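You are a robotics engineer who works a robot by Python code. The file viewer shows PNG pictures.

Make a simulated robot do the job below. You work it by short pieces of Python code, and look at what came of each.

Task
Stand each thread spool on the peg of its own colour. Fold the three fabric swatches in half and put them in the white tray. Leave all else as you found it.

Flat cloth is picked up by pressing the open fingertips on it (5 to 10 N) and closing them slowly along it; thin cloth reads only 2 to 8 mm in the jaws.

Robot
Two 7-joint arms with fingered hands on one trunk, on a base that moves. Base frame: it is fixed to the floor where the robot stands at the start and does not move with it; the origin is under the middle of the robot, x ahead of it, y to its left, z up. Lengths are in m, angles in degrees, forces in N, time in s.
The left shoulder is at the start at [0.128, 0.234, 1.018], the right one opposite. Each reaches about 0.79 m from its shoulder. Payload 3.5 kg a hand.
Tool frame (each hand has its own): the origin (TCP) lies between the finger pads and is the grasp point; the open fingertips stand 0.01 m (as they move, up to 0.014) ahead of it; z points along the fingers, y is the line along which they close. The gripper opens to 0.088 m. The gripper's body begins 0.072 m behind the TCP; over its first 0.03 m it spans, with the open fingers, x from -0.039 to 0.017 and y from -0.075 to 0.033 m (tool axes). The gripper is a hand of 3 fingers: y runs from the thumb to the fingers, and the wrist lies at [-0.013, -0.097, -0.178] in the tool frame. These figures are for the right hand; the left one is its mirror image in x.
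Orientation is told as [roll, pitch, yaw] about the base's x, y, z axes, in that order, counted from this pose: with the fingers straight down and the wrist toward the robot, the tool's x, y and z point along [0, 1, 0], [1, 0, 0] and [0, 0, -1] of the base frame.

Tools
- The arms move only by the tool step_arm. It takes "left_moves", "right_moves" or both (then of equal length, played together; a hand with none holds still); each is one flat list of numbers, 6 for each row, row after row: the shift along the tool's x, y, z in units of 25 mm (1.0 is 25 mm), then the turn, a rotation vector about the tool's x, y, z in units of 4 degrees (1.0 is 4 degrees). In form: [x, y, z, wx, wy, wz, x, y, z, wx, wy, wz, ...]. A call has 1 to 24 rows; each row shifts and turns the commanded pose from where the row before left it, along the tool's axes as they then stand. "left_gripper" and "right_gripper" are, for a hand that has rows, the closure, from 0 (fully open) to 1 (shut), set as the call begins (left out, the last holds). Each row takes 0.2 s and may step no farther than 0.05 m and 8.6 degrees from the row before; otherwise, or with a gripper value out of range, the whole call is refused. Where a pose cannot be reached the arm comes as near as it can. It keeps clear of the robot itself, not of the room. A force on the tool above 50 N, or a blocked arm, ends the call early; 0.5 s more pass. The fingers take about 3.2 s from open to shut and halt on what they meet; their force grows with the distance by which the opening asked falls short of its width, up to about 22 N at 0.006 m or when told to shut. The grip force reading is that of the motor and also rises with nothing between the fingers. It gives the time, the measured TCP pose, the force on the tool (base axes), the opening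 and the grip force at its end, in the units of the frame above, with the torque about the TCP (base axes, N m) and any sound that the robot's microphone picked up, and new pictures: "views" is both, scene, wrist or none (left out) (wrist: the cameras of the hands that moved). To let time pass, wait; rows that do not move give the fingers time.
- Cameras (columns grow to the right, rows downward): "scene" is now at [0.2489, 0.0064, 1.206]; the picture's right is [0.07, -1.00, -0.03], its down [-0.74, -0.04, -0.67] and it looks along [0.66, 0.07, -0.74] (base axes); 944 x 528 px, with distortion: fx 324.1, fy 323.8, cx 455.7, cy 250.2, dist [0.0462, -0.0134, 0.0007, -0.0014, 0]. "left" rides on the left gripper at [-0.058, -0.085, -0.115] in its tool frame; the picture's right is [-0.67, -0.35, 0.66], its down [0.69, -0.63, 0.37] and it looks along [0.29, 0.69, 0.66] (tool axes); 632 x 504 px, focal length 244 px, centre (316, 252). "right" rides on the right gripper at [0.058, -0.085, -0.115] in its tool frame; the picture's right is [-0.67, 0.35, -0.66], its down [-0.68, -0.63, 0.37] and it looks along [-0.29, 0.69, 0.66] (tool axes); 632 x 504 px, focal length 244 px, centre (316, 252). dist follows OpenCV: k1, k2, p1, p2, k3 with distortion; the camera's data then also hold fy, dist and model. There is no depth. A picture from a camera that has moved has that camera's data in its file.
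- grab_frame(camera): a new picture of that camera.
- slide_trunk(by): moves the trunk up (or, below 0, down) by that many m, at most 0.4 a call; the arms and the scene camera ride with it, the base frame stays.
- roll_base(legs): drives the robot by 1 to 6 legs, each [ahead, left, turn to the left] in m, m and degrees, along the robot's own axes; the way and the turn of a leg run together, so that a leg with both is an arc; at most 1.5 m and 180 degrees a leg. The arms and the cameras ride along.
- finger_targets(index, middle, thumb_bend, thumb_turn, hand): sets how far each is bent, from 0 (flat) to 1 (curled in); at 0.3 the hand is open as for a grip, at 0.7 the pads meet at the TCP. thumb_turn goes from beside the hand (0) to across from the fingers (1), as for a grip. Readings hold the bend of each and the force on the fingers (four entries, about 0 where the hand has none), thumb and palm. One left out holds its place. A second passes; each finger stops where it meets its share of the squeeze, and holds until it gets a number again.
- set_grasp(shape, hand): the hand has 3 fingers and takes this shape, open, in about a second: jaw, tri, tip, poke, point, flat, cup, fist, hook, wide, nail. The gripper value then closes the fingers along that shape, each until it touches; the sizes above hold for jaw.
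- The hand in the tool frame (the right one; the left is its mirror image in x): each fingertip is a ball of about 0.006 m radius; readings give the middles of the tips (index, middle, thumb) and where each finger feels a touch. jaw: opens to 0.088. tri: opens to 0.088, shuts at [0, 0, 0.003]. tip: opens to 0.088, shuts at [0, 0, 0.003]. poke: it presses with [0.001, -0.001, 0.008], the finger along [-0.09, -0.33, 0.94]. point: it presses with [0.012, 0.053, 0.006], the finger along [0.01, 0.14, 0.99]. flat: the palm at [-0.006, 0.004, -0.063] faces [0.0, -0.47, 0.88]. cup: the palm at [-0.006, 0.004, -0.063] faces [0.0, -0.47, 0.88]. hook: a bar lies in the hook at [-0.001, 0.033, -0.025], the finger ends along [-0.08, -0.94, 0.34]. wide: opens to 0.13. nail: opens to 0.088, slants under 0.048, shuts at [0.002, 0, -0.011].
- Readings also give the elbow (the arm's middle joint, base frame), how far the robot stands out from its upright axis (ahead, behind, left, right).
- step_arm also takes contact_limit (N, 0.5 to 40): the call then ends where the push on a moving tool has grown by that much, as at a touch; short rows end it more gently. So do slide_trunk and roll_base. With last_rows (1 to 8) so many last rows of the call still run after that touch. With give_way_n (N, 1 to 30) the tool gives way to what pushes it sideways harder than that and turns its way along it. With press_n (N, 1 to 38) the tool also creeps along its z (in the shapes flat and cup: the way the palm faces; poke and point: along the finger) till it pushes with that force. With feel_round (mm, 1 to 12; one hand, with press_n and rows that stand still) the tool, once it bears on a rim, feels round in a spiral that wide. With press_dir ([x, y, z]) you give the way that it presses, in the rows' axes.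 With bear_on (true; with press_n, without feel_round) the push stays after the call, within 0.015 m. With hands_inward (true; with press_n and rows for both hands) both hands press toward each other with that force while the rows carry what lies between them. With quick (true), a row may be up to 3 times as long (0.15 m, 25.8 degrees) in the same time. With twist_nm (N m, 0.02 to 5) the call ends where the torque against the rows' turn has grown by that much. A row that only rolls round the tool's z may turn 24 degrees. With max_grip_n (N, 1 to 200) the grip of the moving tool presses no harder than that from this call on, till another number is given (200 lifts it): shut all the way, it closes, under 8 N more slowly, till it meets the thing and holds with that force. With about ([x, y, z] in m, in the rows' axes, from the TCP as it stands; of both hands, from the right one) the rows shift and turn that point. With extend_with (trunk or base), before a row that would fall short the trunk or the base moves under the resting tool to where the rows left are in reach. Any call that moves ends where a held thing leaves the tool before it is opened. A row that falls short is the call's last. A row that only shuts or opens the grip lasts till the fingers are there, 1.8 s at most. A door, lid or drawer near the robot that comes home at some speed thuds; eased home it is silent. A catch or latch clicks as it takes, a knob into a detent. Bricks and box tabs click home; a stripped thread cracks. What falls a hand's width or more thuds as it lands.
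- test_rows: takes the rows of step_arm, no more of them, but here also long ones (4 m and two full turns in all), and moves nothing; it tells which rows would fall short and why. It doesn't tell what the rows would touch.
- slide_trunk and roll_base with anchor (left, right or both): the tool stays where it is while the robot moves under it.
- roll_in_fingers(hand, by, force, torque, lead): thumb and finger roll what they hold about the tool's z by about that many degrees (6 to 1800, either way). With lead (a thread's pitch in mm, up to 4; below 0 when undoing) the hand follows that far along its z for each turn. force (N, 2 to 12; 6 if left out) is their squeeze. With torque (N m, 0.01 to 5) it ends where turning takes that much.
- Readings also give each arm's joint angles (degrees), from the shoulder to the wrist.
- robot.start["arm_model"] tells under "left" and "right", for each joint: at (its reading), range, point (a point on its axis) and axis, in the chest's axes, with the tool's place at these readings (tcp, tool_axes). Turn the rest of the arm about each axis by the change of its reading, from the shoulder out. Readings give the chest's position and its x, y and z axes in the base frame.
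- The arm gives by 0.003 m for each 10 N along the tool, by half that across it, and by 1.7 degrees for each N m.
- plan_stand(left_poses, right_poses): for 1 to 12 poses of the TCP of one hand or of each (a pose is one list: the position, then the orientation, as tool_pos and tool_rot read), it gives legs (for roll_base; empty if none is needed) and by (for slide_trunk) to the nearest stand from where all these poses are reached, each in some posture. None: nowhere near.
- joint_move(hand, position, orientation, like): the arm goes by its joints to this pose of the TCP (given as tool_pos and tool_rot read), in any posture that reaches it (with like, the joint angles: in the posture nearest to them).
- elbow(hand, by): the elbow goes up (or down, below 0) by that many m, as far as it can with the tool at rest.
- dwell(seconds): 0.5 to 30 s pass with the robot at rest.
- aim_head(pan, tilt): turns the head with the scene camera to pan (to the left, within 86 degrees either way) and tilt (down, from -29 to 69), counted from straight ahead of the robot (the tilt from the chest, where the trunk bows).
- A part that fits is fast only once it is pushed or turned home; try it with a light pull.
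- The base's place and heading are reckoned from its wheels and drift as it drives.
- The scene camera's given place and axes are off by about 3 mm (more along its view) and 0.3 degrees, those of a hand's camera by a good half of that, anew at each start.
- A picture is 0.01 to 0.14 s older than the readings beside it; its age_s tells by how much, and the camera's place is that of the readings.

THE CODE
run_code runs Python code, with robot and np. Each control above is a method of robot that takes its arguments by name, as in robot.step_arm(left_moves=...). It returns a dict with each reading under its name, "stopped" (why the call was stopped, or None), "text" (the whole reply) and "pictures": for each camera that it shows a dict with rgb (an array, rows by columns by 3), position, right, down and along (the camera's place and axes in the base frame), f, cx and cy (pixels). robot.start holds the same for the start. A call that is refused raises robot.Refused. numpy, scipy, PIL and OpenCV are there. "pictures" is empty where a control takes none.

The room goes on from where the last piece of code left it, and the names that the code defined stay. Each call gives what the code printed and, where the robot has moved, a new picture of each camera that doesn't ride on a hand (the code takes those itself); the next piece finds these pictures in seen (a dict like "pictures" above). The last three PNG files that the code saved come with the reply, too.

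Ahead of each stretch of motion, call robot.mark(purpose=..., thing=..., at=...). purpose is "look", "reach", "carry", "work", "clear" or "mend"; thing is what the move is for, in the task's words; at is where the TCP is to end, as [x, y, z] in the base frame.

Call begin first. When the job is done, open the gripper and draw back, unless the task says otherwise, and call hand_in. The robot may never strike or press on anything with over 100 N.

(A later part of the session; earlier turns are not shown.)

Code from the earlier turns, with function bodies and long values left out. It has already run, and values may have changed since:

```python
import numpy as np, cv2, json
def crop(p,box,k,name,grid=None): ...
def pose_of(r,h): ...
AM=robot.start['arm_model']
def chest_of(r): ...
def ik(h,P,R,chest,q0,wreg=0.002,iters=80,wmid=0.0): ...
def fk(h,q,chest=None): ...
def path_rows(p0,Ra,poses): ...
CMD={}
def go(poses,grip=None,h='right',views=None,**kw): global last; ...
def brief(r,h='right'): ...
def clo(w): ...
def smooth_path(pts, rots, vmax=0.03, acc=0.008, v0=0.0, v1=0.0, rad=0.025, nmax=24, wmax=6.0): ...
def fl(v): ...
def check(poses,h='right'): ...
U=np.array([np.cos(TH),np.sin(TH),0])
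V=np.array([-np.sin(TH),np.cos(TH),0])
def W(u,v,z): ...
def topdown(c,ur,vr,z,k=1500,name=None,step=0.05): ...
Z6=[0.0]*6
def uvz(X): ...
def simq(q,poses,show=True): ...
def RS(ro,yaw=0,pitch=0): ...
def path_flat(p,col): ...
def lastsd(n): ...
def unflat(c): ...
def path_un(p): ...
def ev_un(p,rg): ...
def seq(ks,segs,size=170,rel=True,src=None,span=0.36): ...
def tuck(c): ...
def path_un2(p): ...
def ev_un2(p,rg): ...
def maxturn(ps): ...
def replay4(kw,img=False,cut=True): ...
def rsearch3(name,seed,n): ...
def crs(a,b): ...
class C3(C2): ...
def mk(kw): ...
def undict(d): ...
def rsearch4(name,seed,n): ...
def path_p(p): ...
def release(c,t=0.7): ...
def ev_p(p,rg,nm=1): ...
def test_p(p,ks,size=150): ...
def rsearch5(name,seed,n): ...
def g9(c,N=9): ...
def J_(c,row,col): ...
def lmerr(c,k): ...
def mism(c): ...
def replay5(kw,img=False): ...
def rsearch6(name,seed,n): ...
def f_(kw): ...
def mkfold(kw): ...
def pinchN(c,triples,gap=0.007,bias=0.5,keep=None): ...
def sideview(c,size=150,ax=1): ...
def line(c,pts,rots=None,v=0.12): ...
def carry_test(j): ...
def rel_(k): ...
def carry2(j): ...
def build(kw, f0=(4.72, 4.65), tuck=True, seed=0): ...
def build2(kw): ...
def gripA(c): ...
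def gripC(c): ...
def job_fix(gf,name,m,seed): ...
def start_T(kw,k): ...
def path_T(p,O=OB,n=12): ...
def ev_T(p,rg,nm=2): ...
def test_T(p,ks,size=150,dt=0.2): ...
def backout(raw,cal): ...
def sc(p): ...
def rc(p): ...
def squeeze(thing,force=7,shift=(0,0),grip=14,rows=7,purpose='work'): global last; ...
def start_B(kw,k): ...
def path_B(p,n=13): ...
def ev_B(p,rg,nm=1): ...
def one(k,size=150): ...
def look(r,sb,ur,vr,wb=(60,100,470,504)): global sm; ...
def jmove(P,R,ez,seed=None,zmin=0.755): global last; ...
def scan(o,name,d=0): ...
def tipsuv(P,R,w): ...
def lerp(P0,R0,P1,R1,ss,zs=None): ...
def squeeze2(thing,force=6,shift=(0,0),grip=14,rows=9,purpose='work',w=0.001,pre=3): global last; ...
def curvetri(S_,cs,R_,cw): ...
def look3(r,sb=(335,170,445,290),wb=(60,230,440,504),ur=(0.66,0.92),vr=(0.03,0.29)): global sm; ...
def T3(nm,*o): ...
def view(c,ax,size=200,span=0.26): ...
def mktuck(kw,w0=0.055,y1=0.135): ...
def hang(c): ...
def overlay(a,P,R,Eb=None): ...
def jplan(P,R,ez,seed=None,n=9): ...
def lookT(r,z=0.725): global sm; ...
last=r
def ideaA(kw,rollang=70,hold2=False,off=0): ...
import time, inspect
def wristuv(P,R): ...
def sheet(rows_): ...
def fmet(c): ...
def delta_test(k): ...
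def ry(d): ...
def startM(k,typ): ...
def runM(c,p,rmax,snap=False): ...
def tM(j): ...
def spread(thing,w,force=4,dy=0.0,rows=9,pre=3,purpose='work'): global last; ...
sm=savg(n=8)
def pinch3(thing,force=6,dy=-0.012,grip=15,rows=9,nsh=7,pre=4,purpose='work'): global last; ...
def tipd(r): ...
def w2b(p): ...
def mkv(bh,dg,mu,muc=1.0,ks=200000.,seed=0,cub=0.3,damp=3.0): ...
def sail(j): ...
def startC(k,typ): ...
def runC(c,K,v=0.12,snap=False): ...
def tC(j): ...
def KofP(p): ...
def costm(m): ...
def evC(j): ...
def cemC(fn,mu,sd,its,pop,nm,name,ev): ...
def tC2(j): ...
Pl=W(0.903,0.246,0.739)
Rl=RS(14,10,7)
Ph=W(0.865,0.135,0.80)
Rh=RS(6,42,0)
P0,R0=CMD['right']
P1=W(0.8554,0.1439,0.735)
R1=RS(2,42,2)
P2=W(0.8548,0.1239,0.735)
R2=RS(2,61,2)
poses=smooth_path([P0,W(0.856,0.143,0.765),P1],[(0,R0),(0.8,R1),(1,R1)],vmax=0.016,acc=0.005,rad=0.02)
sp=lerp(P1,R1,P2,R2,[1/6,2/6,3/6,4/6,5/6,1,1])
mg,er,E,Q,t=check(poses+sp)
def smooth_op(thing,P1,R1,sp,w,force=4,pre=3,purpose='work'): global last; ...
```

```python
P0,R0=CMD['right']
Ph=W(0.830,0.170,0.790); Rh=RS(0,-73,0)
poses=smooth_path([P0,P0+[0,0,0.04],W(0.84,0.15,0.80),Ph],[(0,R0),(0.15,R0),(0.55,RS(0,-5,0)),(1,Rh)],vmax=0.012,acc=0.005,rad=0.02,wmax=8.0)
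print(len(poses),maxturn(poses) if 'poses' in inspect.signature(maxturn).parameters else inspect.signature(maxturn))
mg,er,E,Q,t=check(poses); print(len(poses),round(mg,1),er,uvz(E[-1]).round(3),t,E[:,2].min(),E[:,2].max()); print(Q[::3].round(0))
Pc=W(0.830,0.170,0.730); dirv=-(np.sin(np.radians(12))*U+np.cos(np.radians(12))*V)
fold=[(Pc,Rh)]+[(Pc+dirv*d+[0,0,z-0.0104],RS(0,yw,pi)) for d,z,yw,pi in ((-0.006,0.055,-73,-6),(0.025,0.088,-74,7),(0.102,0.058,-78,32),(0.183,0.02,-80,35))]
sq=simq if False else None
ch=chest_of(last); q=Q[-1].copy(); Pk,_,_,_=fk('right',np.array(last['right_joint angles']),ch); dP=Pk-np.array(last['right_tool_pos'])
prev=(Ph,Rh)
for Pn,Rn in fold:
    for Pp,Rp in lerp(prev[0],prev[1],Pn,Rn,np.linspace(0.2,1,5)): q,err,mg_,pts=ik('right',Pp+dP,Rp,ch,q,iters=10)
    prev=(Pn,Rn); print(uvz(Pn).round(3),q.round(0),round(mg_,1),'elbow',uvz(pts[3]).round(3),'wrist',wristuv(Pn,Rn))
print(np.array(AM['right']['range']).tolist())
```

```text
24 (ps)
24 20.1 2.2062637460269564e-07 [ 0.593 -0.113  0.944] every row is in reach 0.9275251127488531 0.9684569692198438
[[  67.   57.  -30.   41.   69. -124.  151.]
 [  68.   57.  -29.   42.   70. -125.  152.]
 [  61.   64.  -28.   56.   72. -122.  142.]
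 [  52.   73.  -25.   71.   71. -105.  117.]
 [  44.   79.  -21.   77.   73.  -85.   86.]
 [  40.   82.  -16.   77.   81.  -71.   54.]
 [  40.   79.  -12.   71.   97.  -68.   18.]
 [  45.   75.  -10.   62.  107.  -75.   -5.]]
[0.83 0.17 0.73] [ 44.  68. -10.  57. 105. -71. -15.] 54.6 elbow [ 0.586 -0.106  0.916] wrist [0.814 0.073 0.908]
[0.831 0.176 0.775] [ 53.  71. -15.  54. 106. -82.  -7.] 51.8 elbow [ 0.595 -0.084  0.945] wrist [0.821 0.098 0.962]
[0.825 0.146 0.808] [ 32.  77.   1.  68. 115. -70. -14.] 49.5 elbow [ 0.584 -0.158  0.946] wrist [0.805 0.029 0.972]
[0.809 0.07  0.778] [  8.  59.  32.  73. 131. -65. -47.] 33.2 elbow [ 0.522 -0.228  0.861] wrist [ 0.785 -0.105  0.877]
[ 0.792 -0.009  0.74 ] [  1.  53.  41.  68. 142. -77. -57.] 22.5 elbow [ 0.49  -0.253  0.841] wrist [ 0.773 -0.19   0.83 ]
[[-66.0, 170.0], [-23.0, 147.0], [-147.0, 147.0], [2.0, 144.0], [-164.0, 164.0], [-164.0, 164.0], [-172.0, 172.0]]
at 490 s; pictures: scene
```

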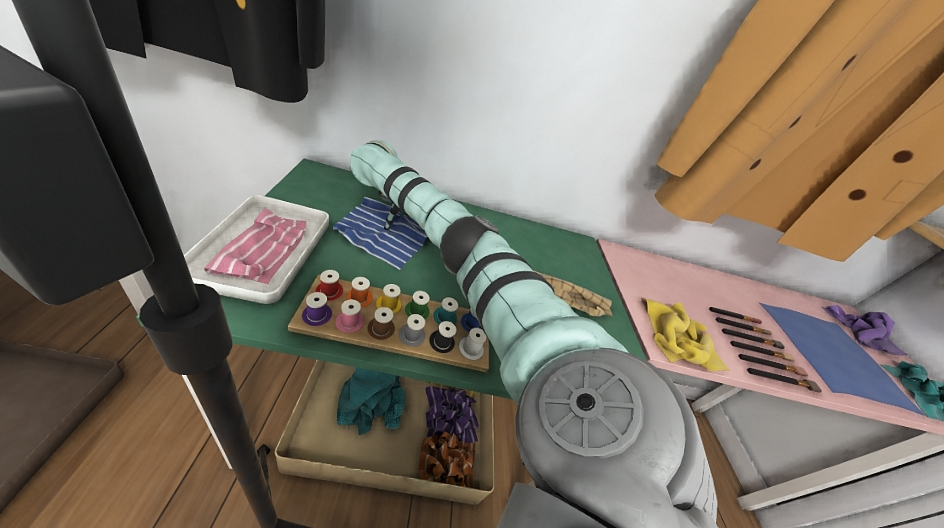

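```python
poses=smooth_path([P0,P0+[0,0,0.04],W(0.84,0.15,0.80),Ph],[(0,R0),(0.12,R0),(0.55,RS(0,-5,0)),(1,Rh)],vmax=0.012,acc=0.02,rad=0.02,wmax=8.0)
print(len(poses),maxturn(poses))
mg,er,E,Q,t=check(poses); print(round(mg,1),t)
robot.mark(purpose='reach',thing='centre of the blue swatch',at=fl(W(0.83,0.17,0.732)))
r=go(poses,grip=clo(0.046),views='both'); brief(r)
look3(r,sb=(315,180,445,290),wb=(20,150,480,504),ur=(0.68,0.96),vr=(0.03,0.31))
topdown(sc(sm),(0.68,0.96),(0.03,0.31),0.721,3200,'b.png',step=0.025)
```

```text
21 7.804462349907679
20.2 every row is in reach
t 495.1 stop None pos [0.8034, 0.2706, 0.7898] [0.5, 0.3, 80.1] err [ 1.  -1.5 -0.2] F [-0.2, -0.7, -0.3] w 0.0456 gf 0.1 [0.0, 0.0, 0.1, 0.1, 0.0, 0.0] 
   q [46.0, 73.8, -9.0, 60.4, 109.2, -77.4, -8.5] elb [0.603, -0.039, 0.943] tips [[0.0046, 0.029, 0.0029], [-0.009, 0.0296, 0.0025], [-0.0002, -0.0301, 0.0012]]
at 495 s; pictures: scene, a.png, c.png, b.png
```

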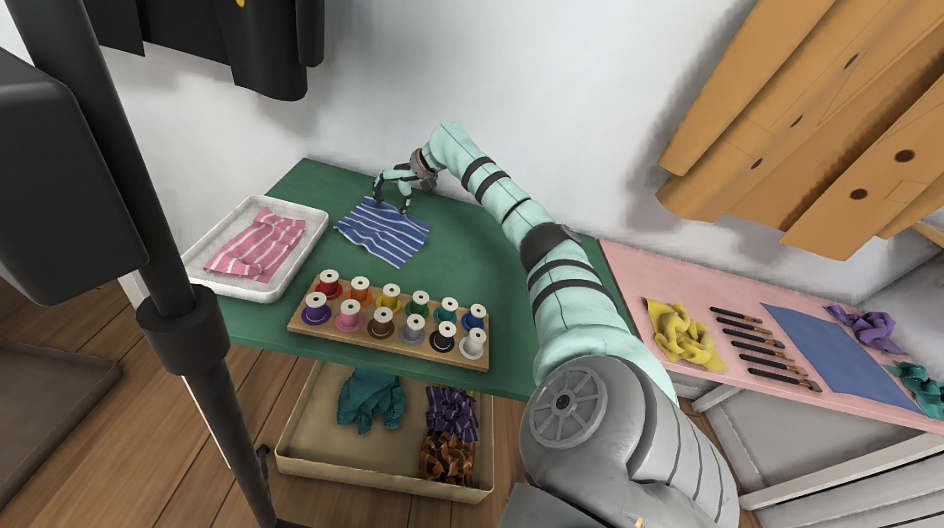

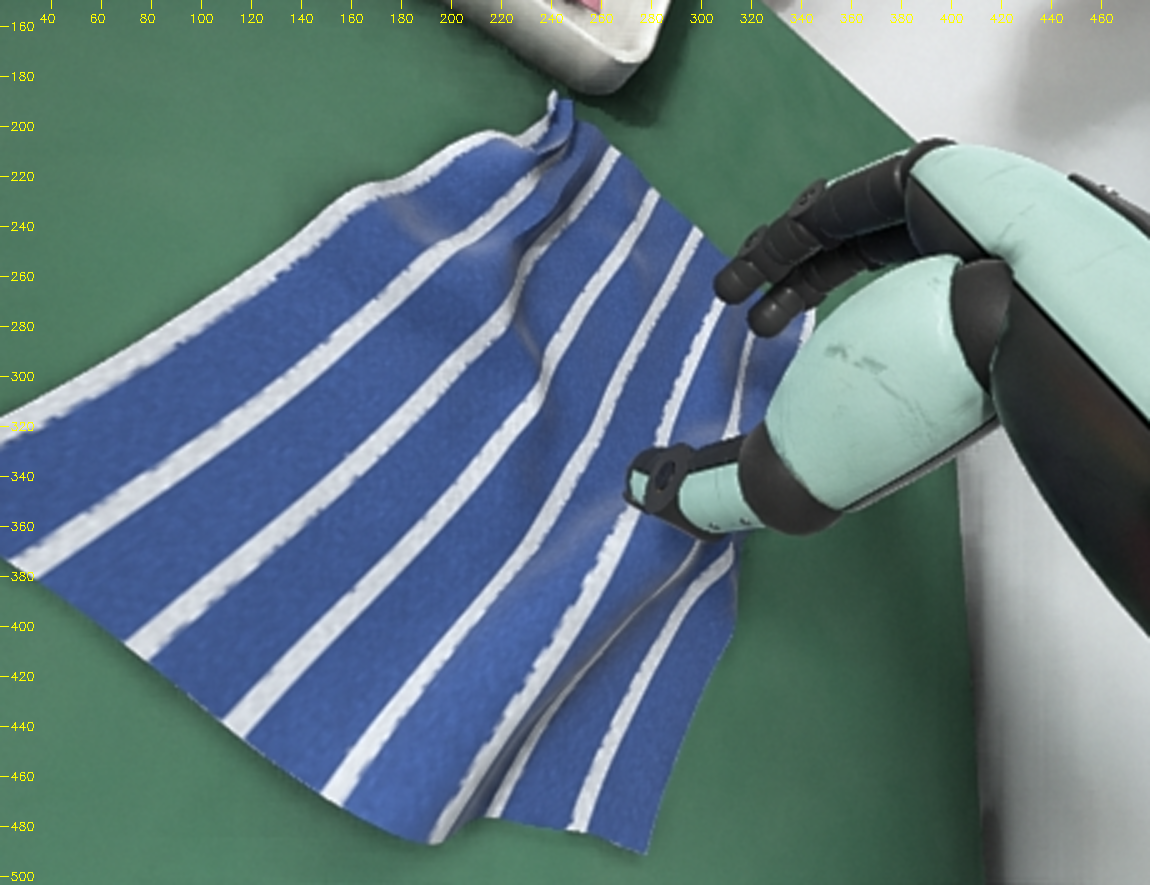

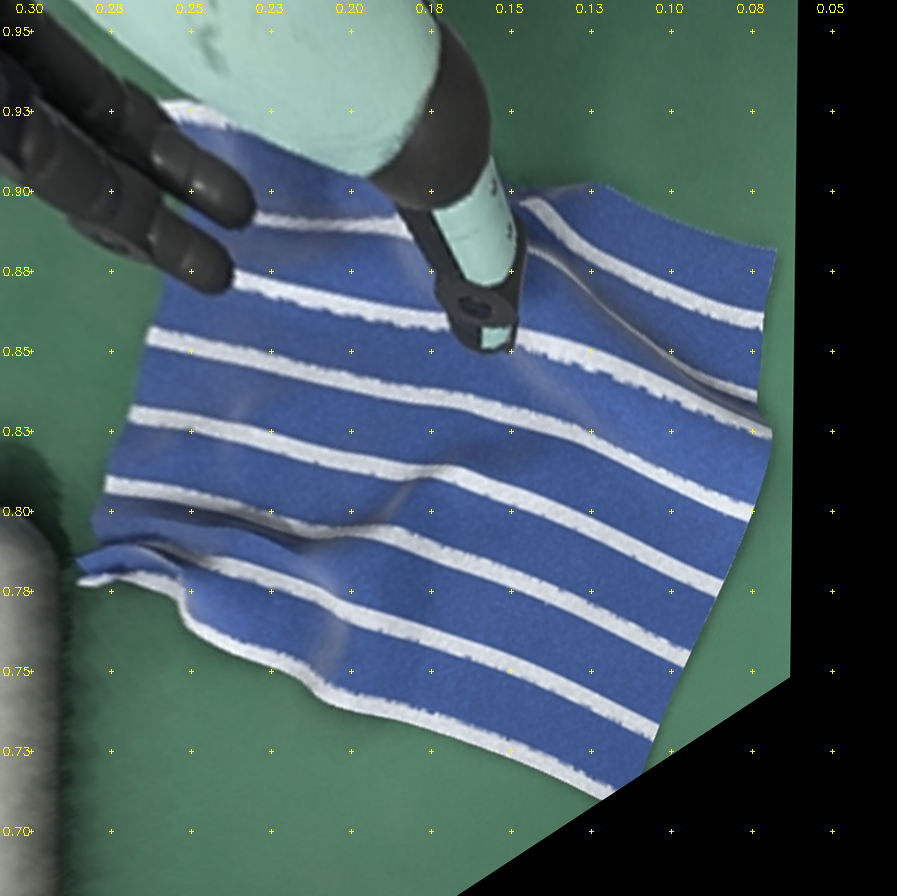

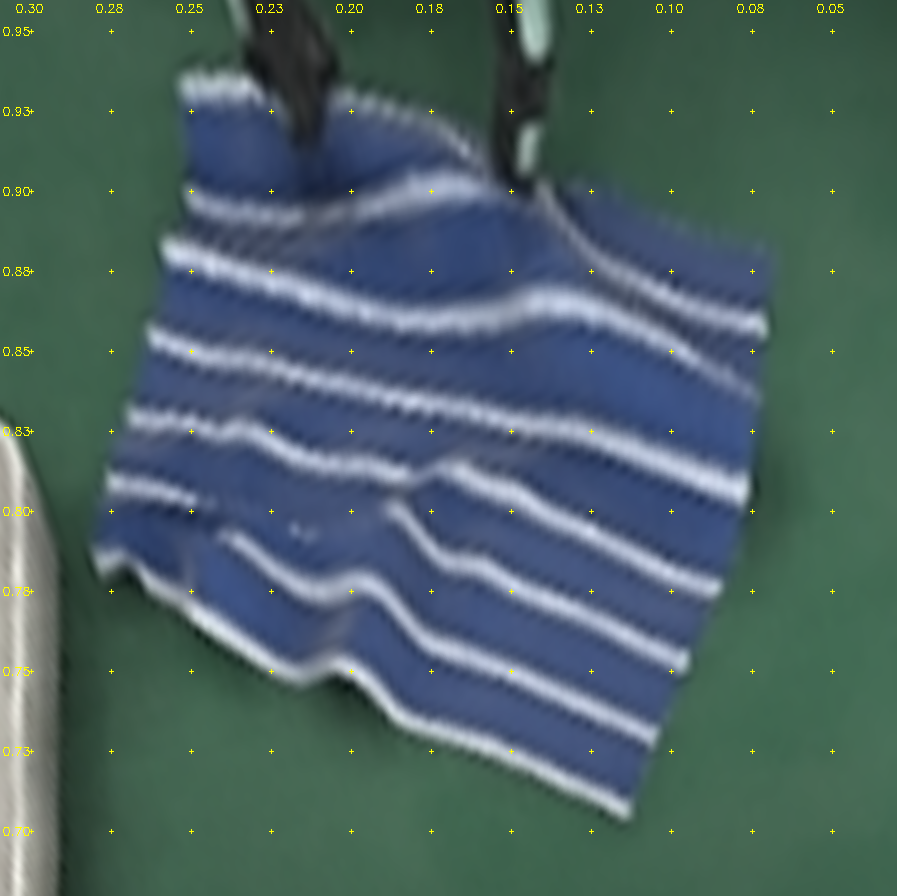

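```python
P0,R0=CMD['right']
P1=W(0.8315,0.1690,0.735); R1=RS(0,-75,1.5)
print(tipsuv(P1,R1,0.046))
poses=smooth_path([P0,P1],[(0,R0),(1,R1)],vmax=0.016,acc=0.005)
robot.mark(purpose='reach',thing='centre of the blue swatch',at=fl(P1))
r=go(poses)
r=pinch3('the centre of the blue swatch',force=7,dy=0.0,grip=16,rows=11,pre=4)
look3(r,sb=(315,180,445,290),wb=(60,150,480,504),ur=(0.68,0.96),vr=(0.03,0.31))
```

```text
[array([0.8341, 0.1979, 0.7327]), array([0.8477, 0.1947, 0.7328]), array([0.824 , 0.141 , 0.7322])]
pressed at z 0.7304 [0.3, -0.3, 8.2]
t 502.0 stop None pos [0.8034, 0.2693, 0.7294] [0.5, -1.0, 82.3] err [0. 0. 3.] F [-2.8, -3.2, 6.3] w 0.0014 gf 15.9 [0.1, 0.1, 0.0, 0.0, 0.1, 0.1] 
   q [43.6, 67.5, -7.7, 55.0, 107.1, -71.9, -19.4] elb [0.594, -0.032, 0.911] tips [[0.0049, -0.0045, 0.0012], [-0.0095, 0.0015, 0.0007], [-0.0007, -0.0099, 0.0003]]
tip dists [ 7.8 14.4]
at 502 s; pictures: scene, b.png, a.png, c.png
```

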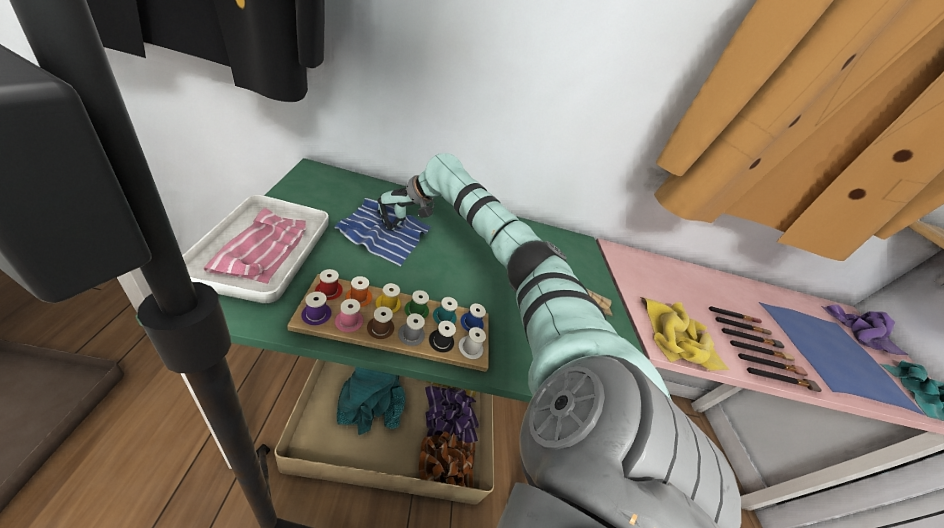

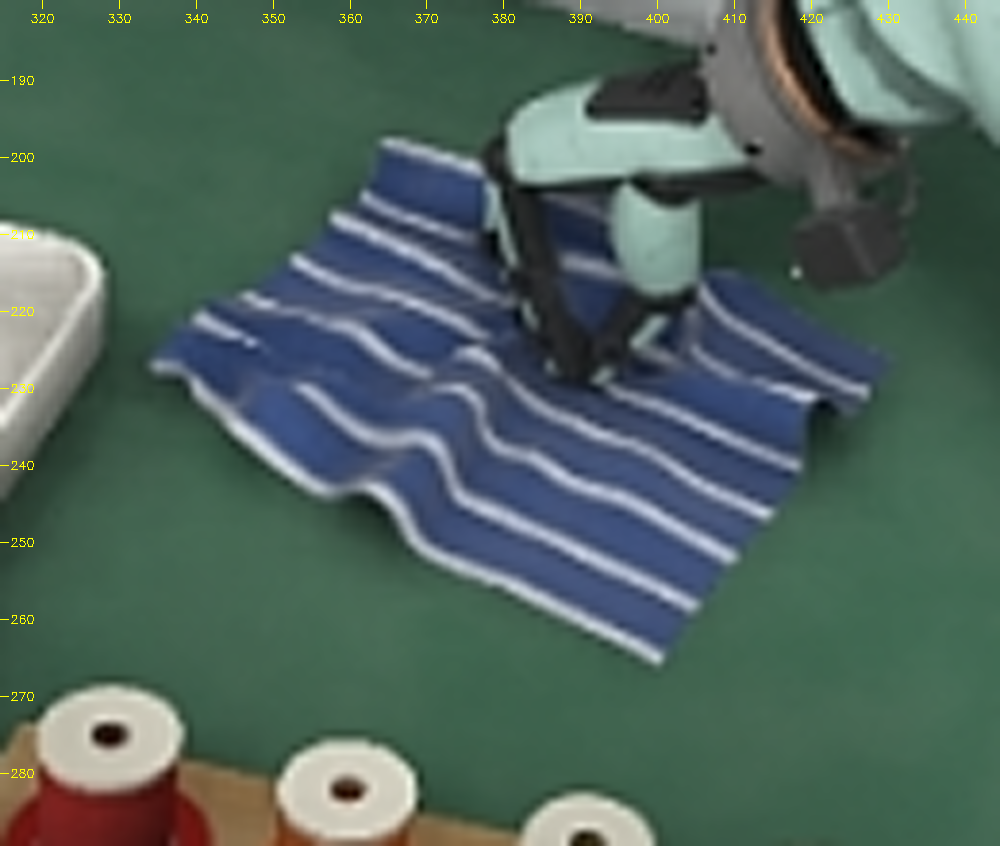

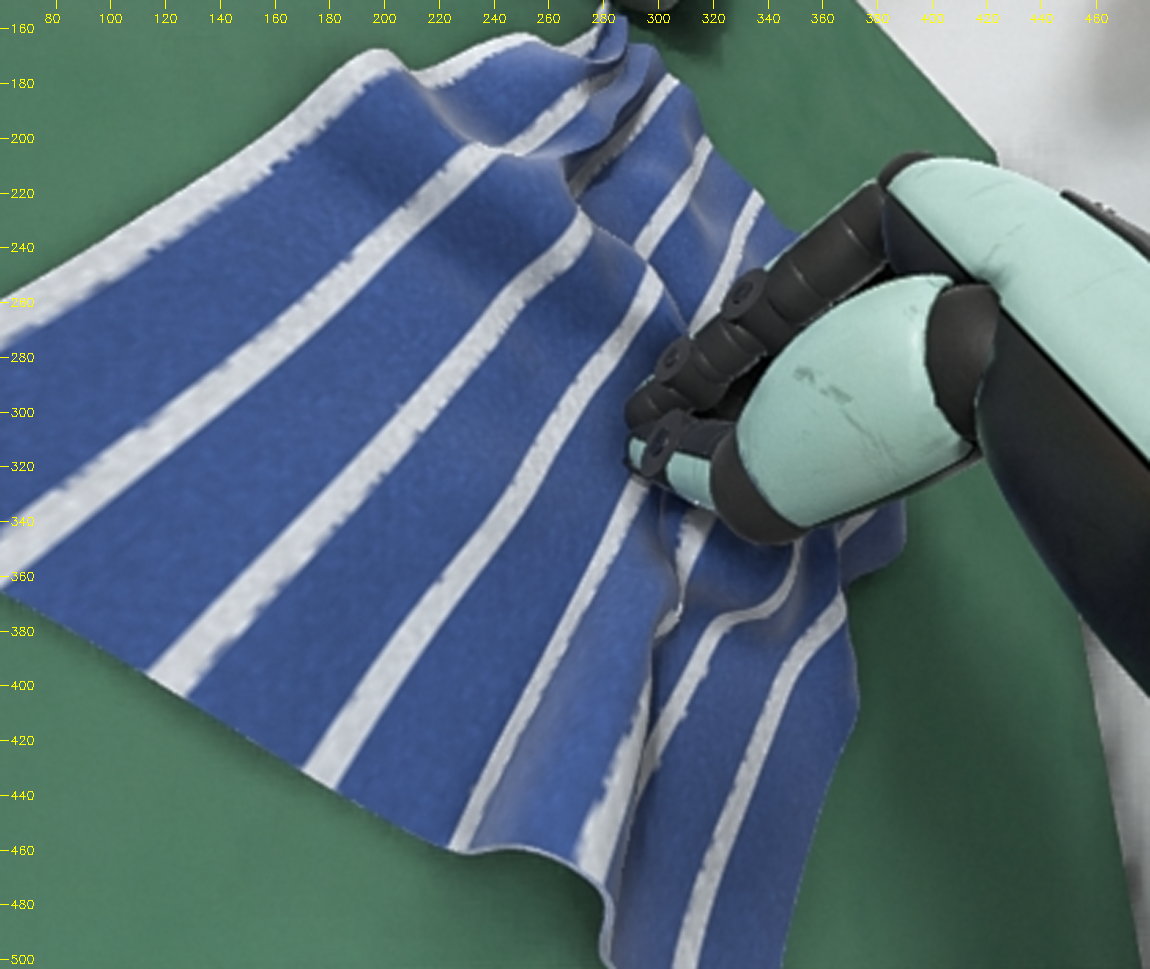

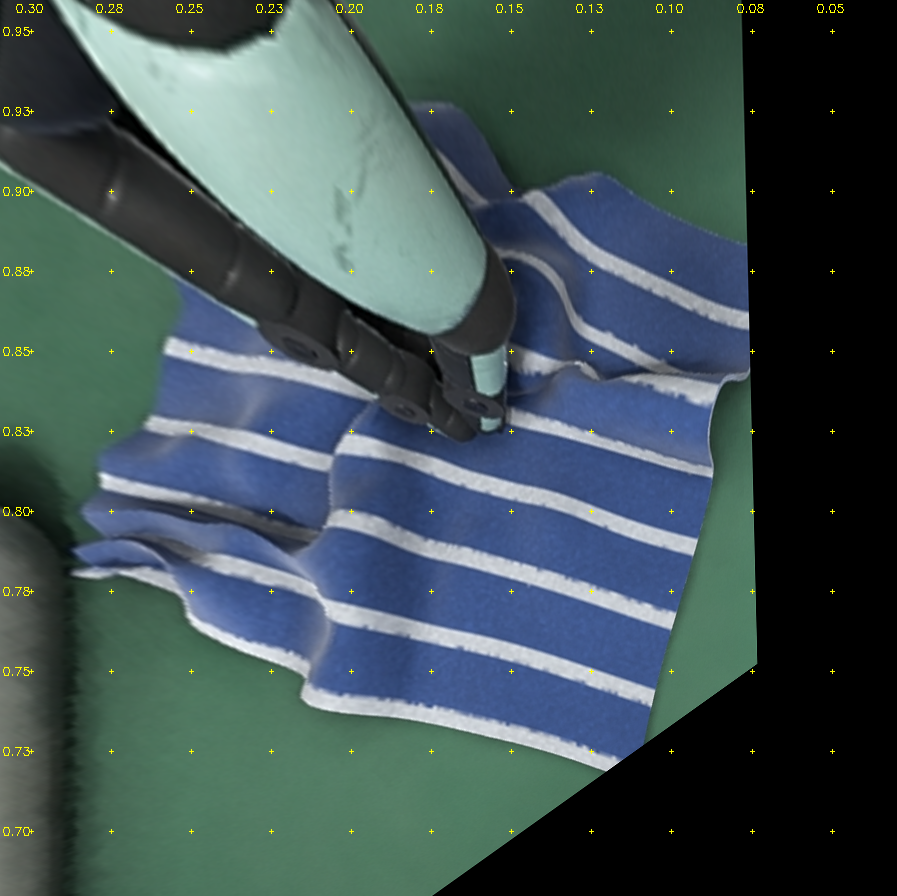

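```python
P0,R0=CMD['right']
Ph=P0+[0,0,0.04]
poses=[(P0+[0,0,z],R0) for z in (0.006,0.016,0.028,0.037,0.04,0.04,0.04,0.04,0.04,0.04)]
robot.mark(purpose='mend',thing='pinch the centre of the blue swatch anew, wider',at=fl(Ph))
r=go(poses,grip=clo(0.066),views='both'); brief(r)
look3(r,sb=(315,180,445,290),wb=(20,150,480,504),ur=(0.68,0.96),vr=(0.03,0.31))
topdown(sc(sm),(0.68,0.96),(0.03,0.31),0.721,3200,'b.png',step=0.025)
```

```text
t 504.1 stop None pos [0.8049, 0.2694, 0.7656] [0.5, -1.0, 82.3] err [ 1.5  0.1 -0.8] F [-0.6, -0.3, -1.3] w 0.0677 gf 0.0 [0.0, 0.1, 0.0, 0.0, 0.0, 0.0] 
   q [44.3, 71.0, -7.2, 58.0, 109.2, -75.5, -14.9] elb [0.599, -0.037, 0.928] tips [[0.0055, 0.0393, 0.0038], [-0.0094, 0.0387, 0.0027], [-0.0012, -0.0399, 0.003]]
at 504 s; pictures: scene, a.png, c.png, b.png
```

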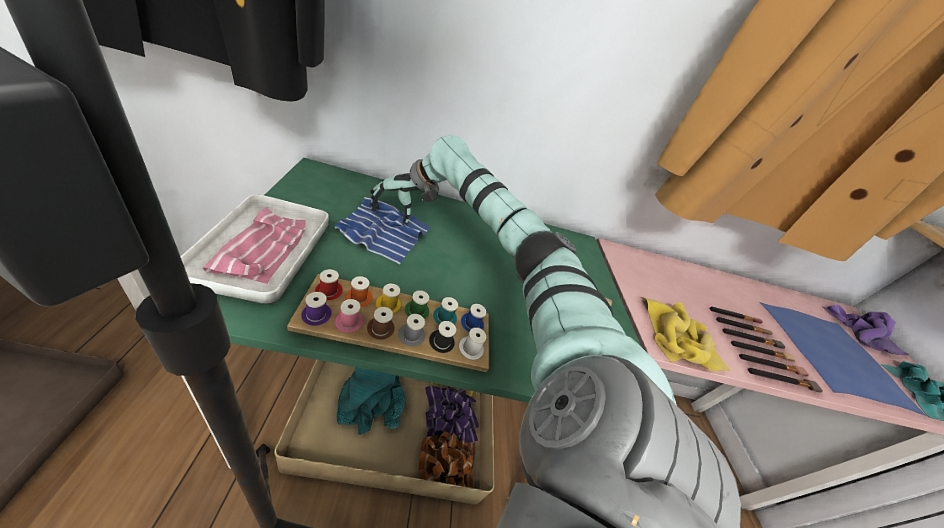

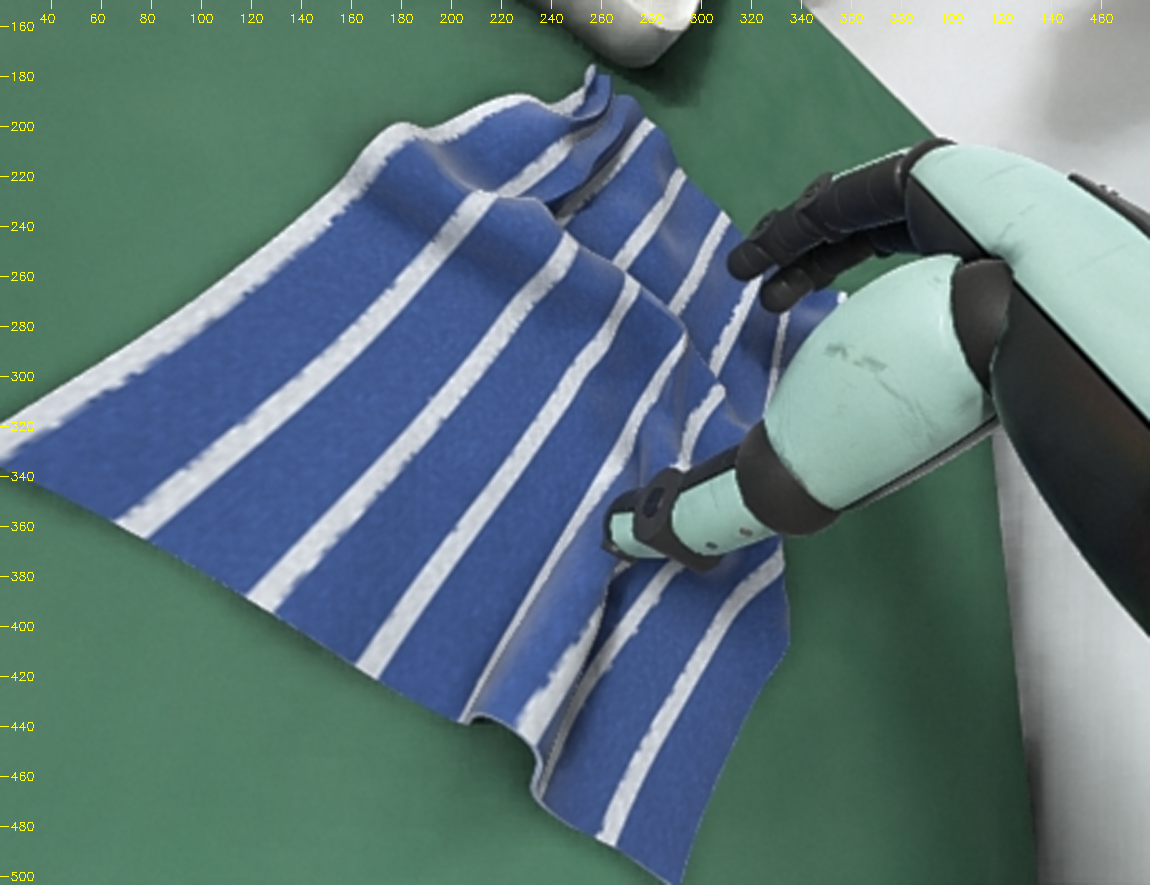

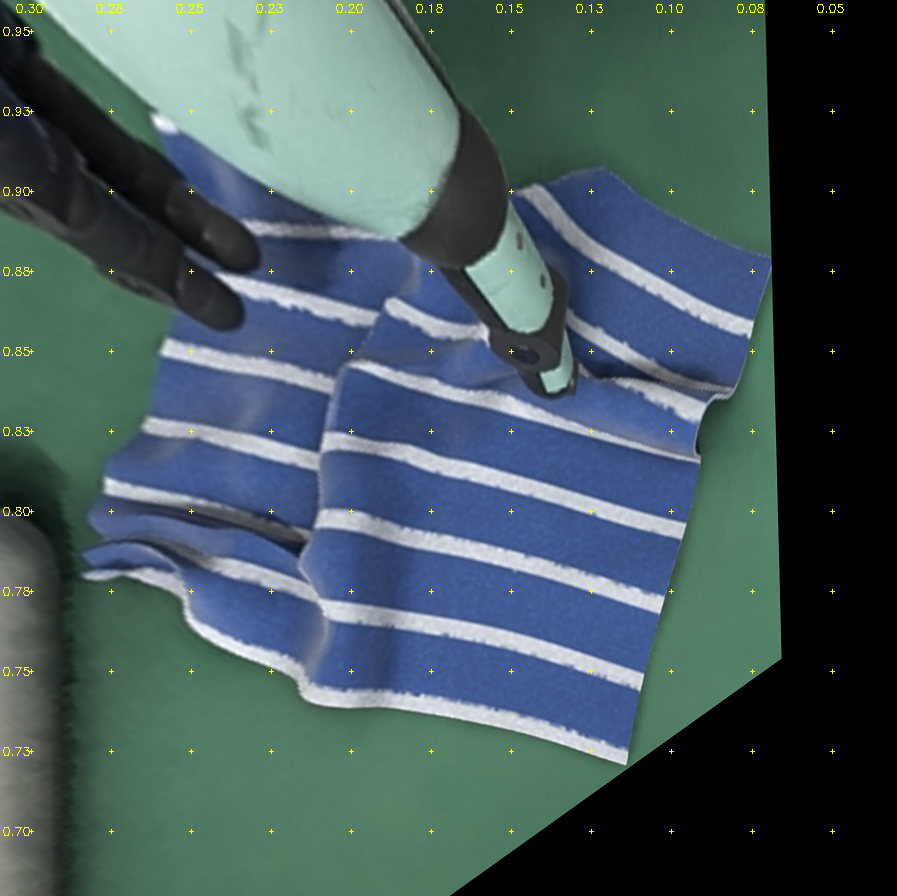

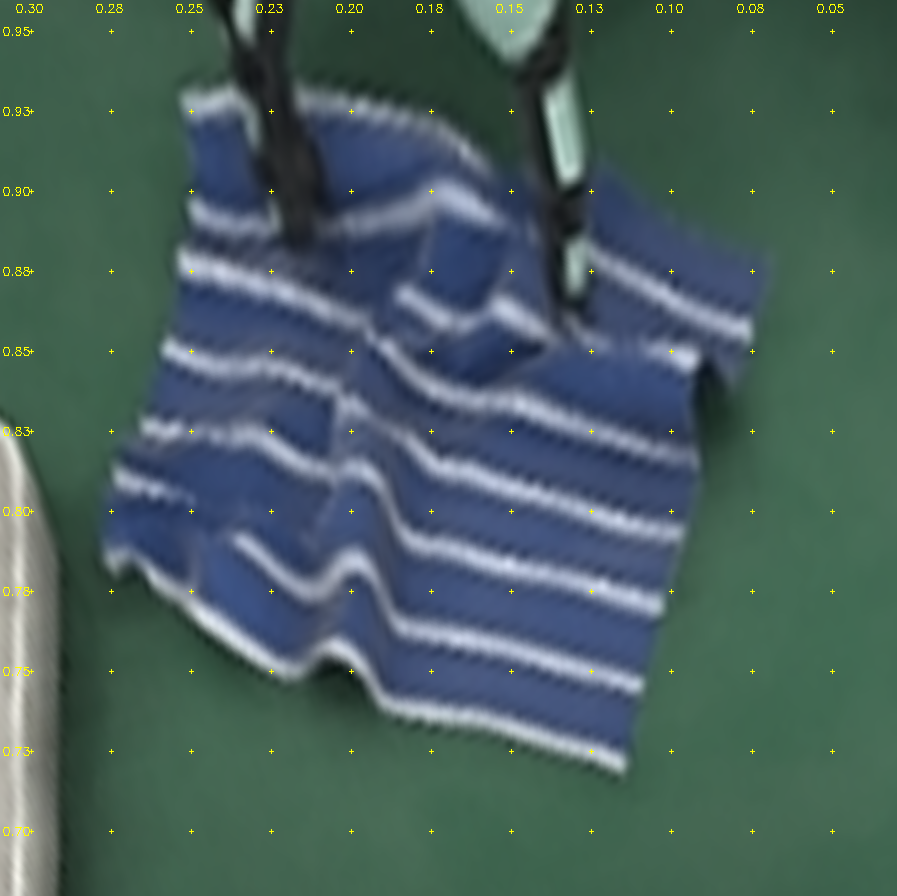

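```python
P0,R0=CMD['right']
P1=W(0.8280,0.1815,0.7355); R1=RS(0,-79,0.5)
print(tipsuv(P1,R1,0.049))
poses=lerp(P0,R0,P1,R1,[0.12,0.35,0.6,0.82,0.95,1.0],zs=[0.04,0.15,0.38,0.68,0.9,1.0])
robot.mark(purpose='reach',thing='centre of the blue swatch',at=fl(P1))
r=go(poses,grip=clo(0.049),views='wrist'); crop(r['pictures']['right'],(160,180,420,440),3,'d.png',20)
r=pinch3('the centre of the blue swatch',force=8,dy=0.020,grip=16,rows=12,nsh=9,pre=4)
look3(r,sb=(315,180,445,290),wb=(60,150,480,504),ur=(0.68,0.96),vr=(0.03,0.31))
```

```text
[array([0.8288, 0.2119, 0.7328]), array([0.8427, 0.2097, 0.7328]), array([0.8222, 0.1516, 0.7332])]
pressed at z 0.7302 [0.4, -0.2, 9.9]
t 509.9 stop None pos [0.801, 0.3046, 0.7307] [0.6, -0.4, 86.2] err [0.  0.  3.4] F [1.7, 3.0, 7.2] w 0.0168 gf 12.5 [0.0, 0.0, 0.0, 0.0, 0.1, 0.0] 
   q [54.2, 63.0, -10.6, 44.9, 105.8, -76.4, -24.4] elb [0.59, 0.015, 0.915] tips [[0.0048, 0.0091, 0.0037], [-0.0082, 0.0014, 0.0034], [0.0, -0.0301, 0.0021]]
tip dists [39.5 32.6]
at 510 s; pictures: scene, b.png, a.png, c.png
```

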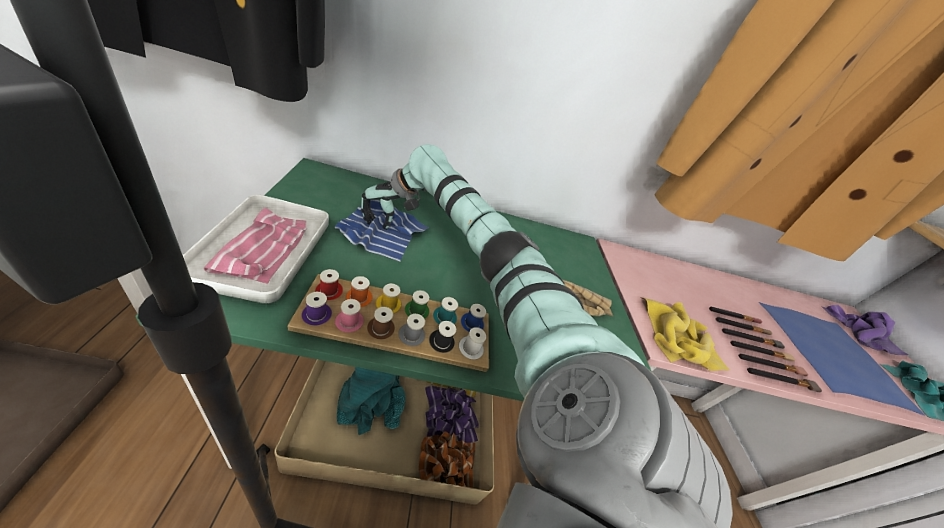

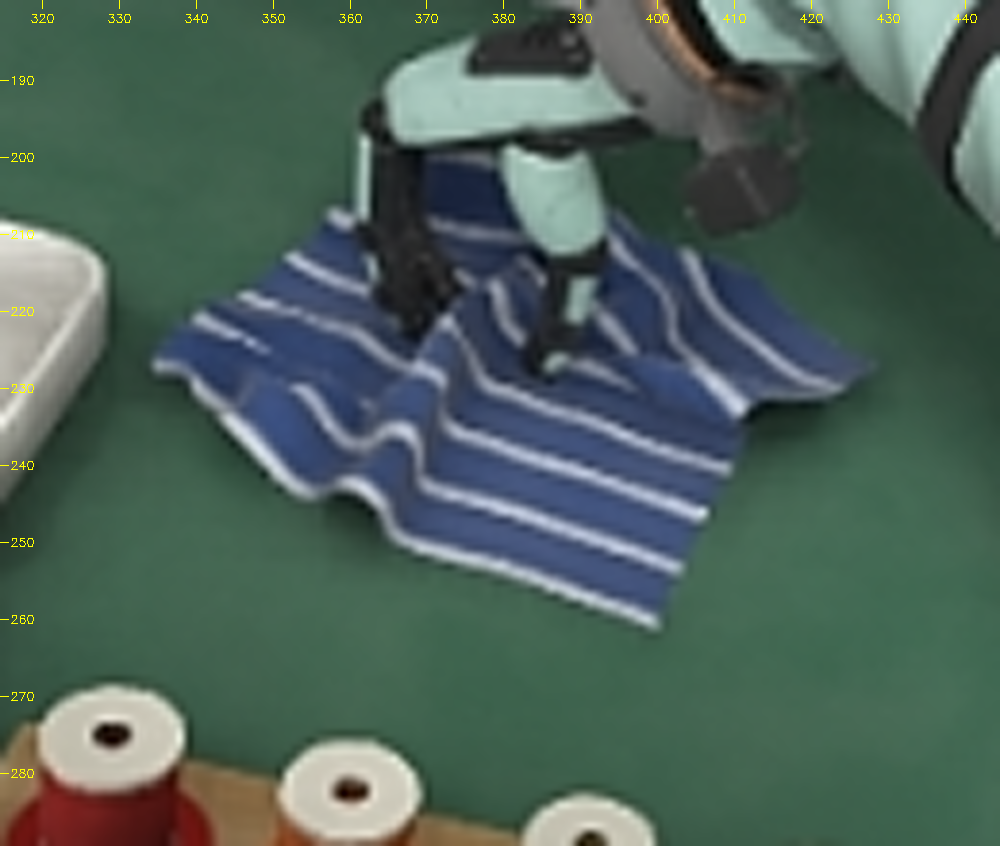

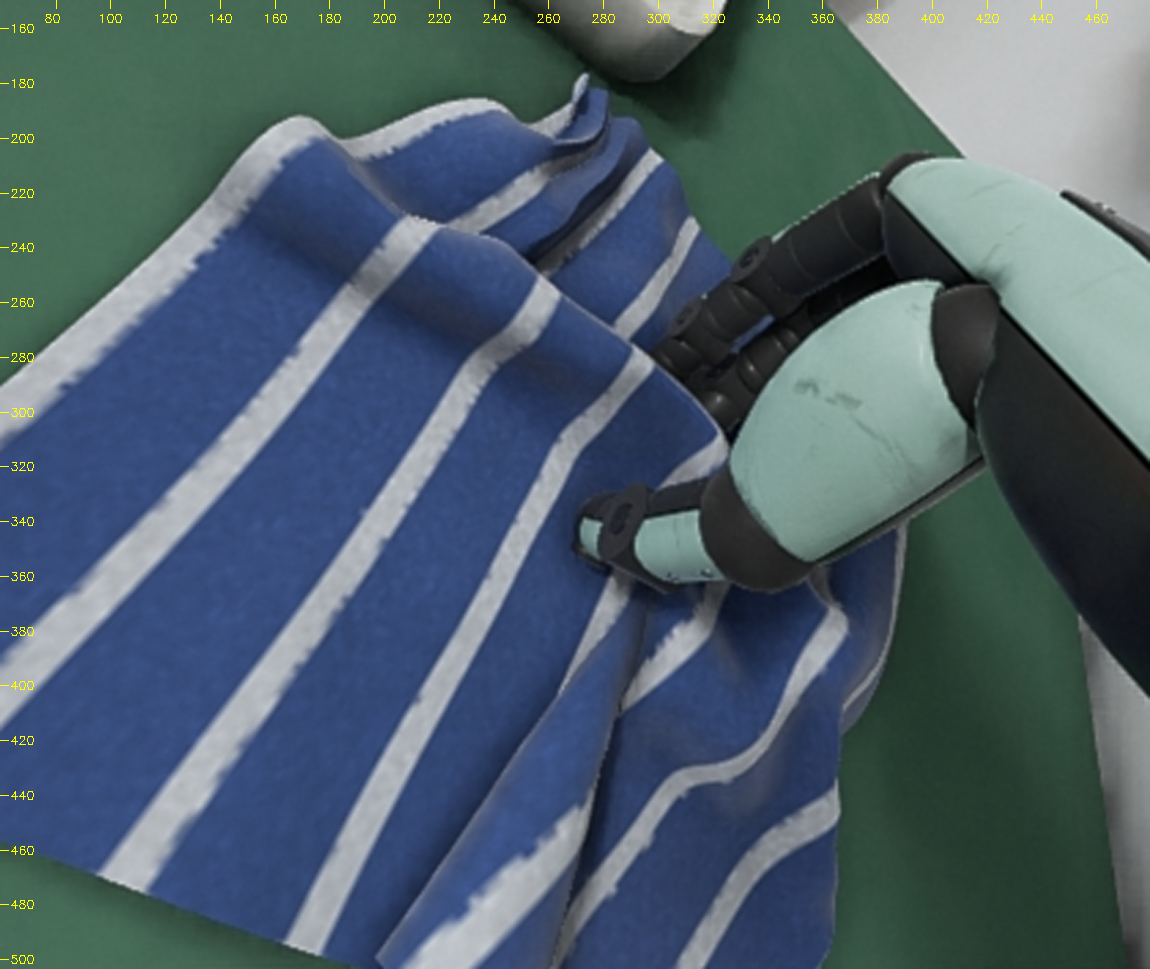

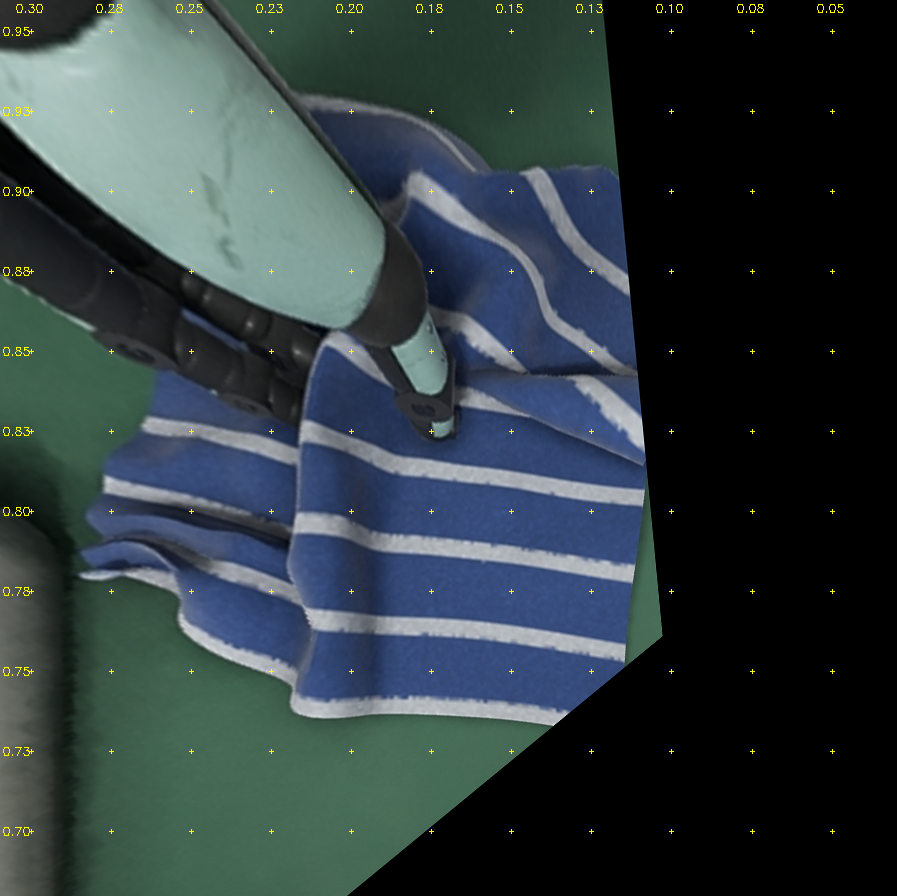

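```python
P,R=CMD['right']
robot.mark(purpose='work',thing='pinch the centre of the blue swatch',at=fl(P))
r=robot.step_arm(right_moves=Z6*7,press_n=3.5,right_gripper=1.0,max_grip_n=20,views='both'); last=r
CMD['right']=(pose_of(r,'right')[0]-[0,0,0.0015],R); brief(r); tipd(r)
look3(r,sb=(315,180,445,290),wb=(60,150,480,504),ur=(0.68,0.96),vr=(0.03,0.31))
```

```text
t 511.5 stop None pos [0.8011, 0.3042, 0.7292] [0.6, 0.0, 86.3] err [0.  0.  1.5] F [1.4, 0.0, 4.6] w 0.0005 gf 20.0 [0.0, 0.0, 0.0, 0.0, 0.0, 0.1] 
   q [54.3, 62.9, -10.7, 44.7, 105.6, -76.5, -24.3] elb [0.59, 0.015, 0.915] tips [[0.0047, -0.0024, 0.0021], [-0.0095, -0.0051, 0.002], [0.0008, -0.0136, 0.0015]]
tip dists [11.9 13.4]
at 512 s; pictures: scene, b.png, a.png, c.png
```

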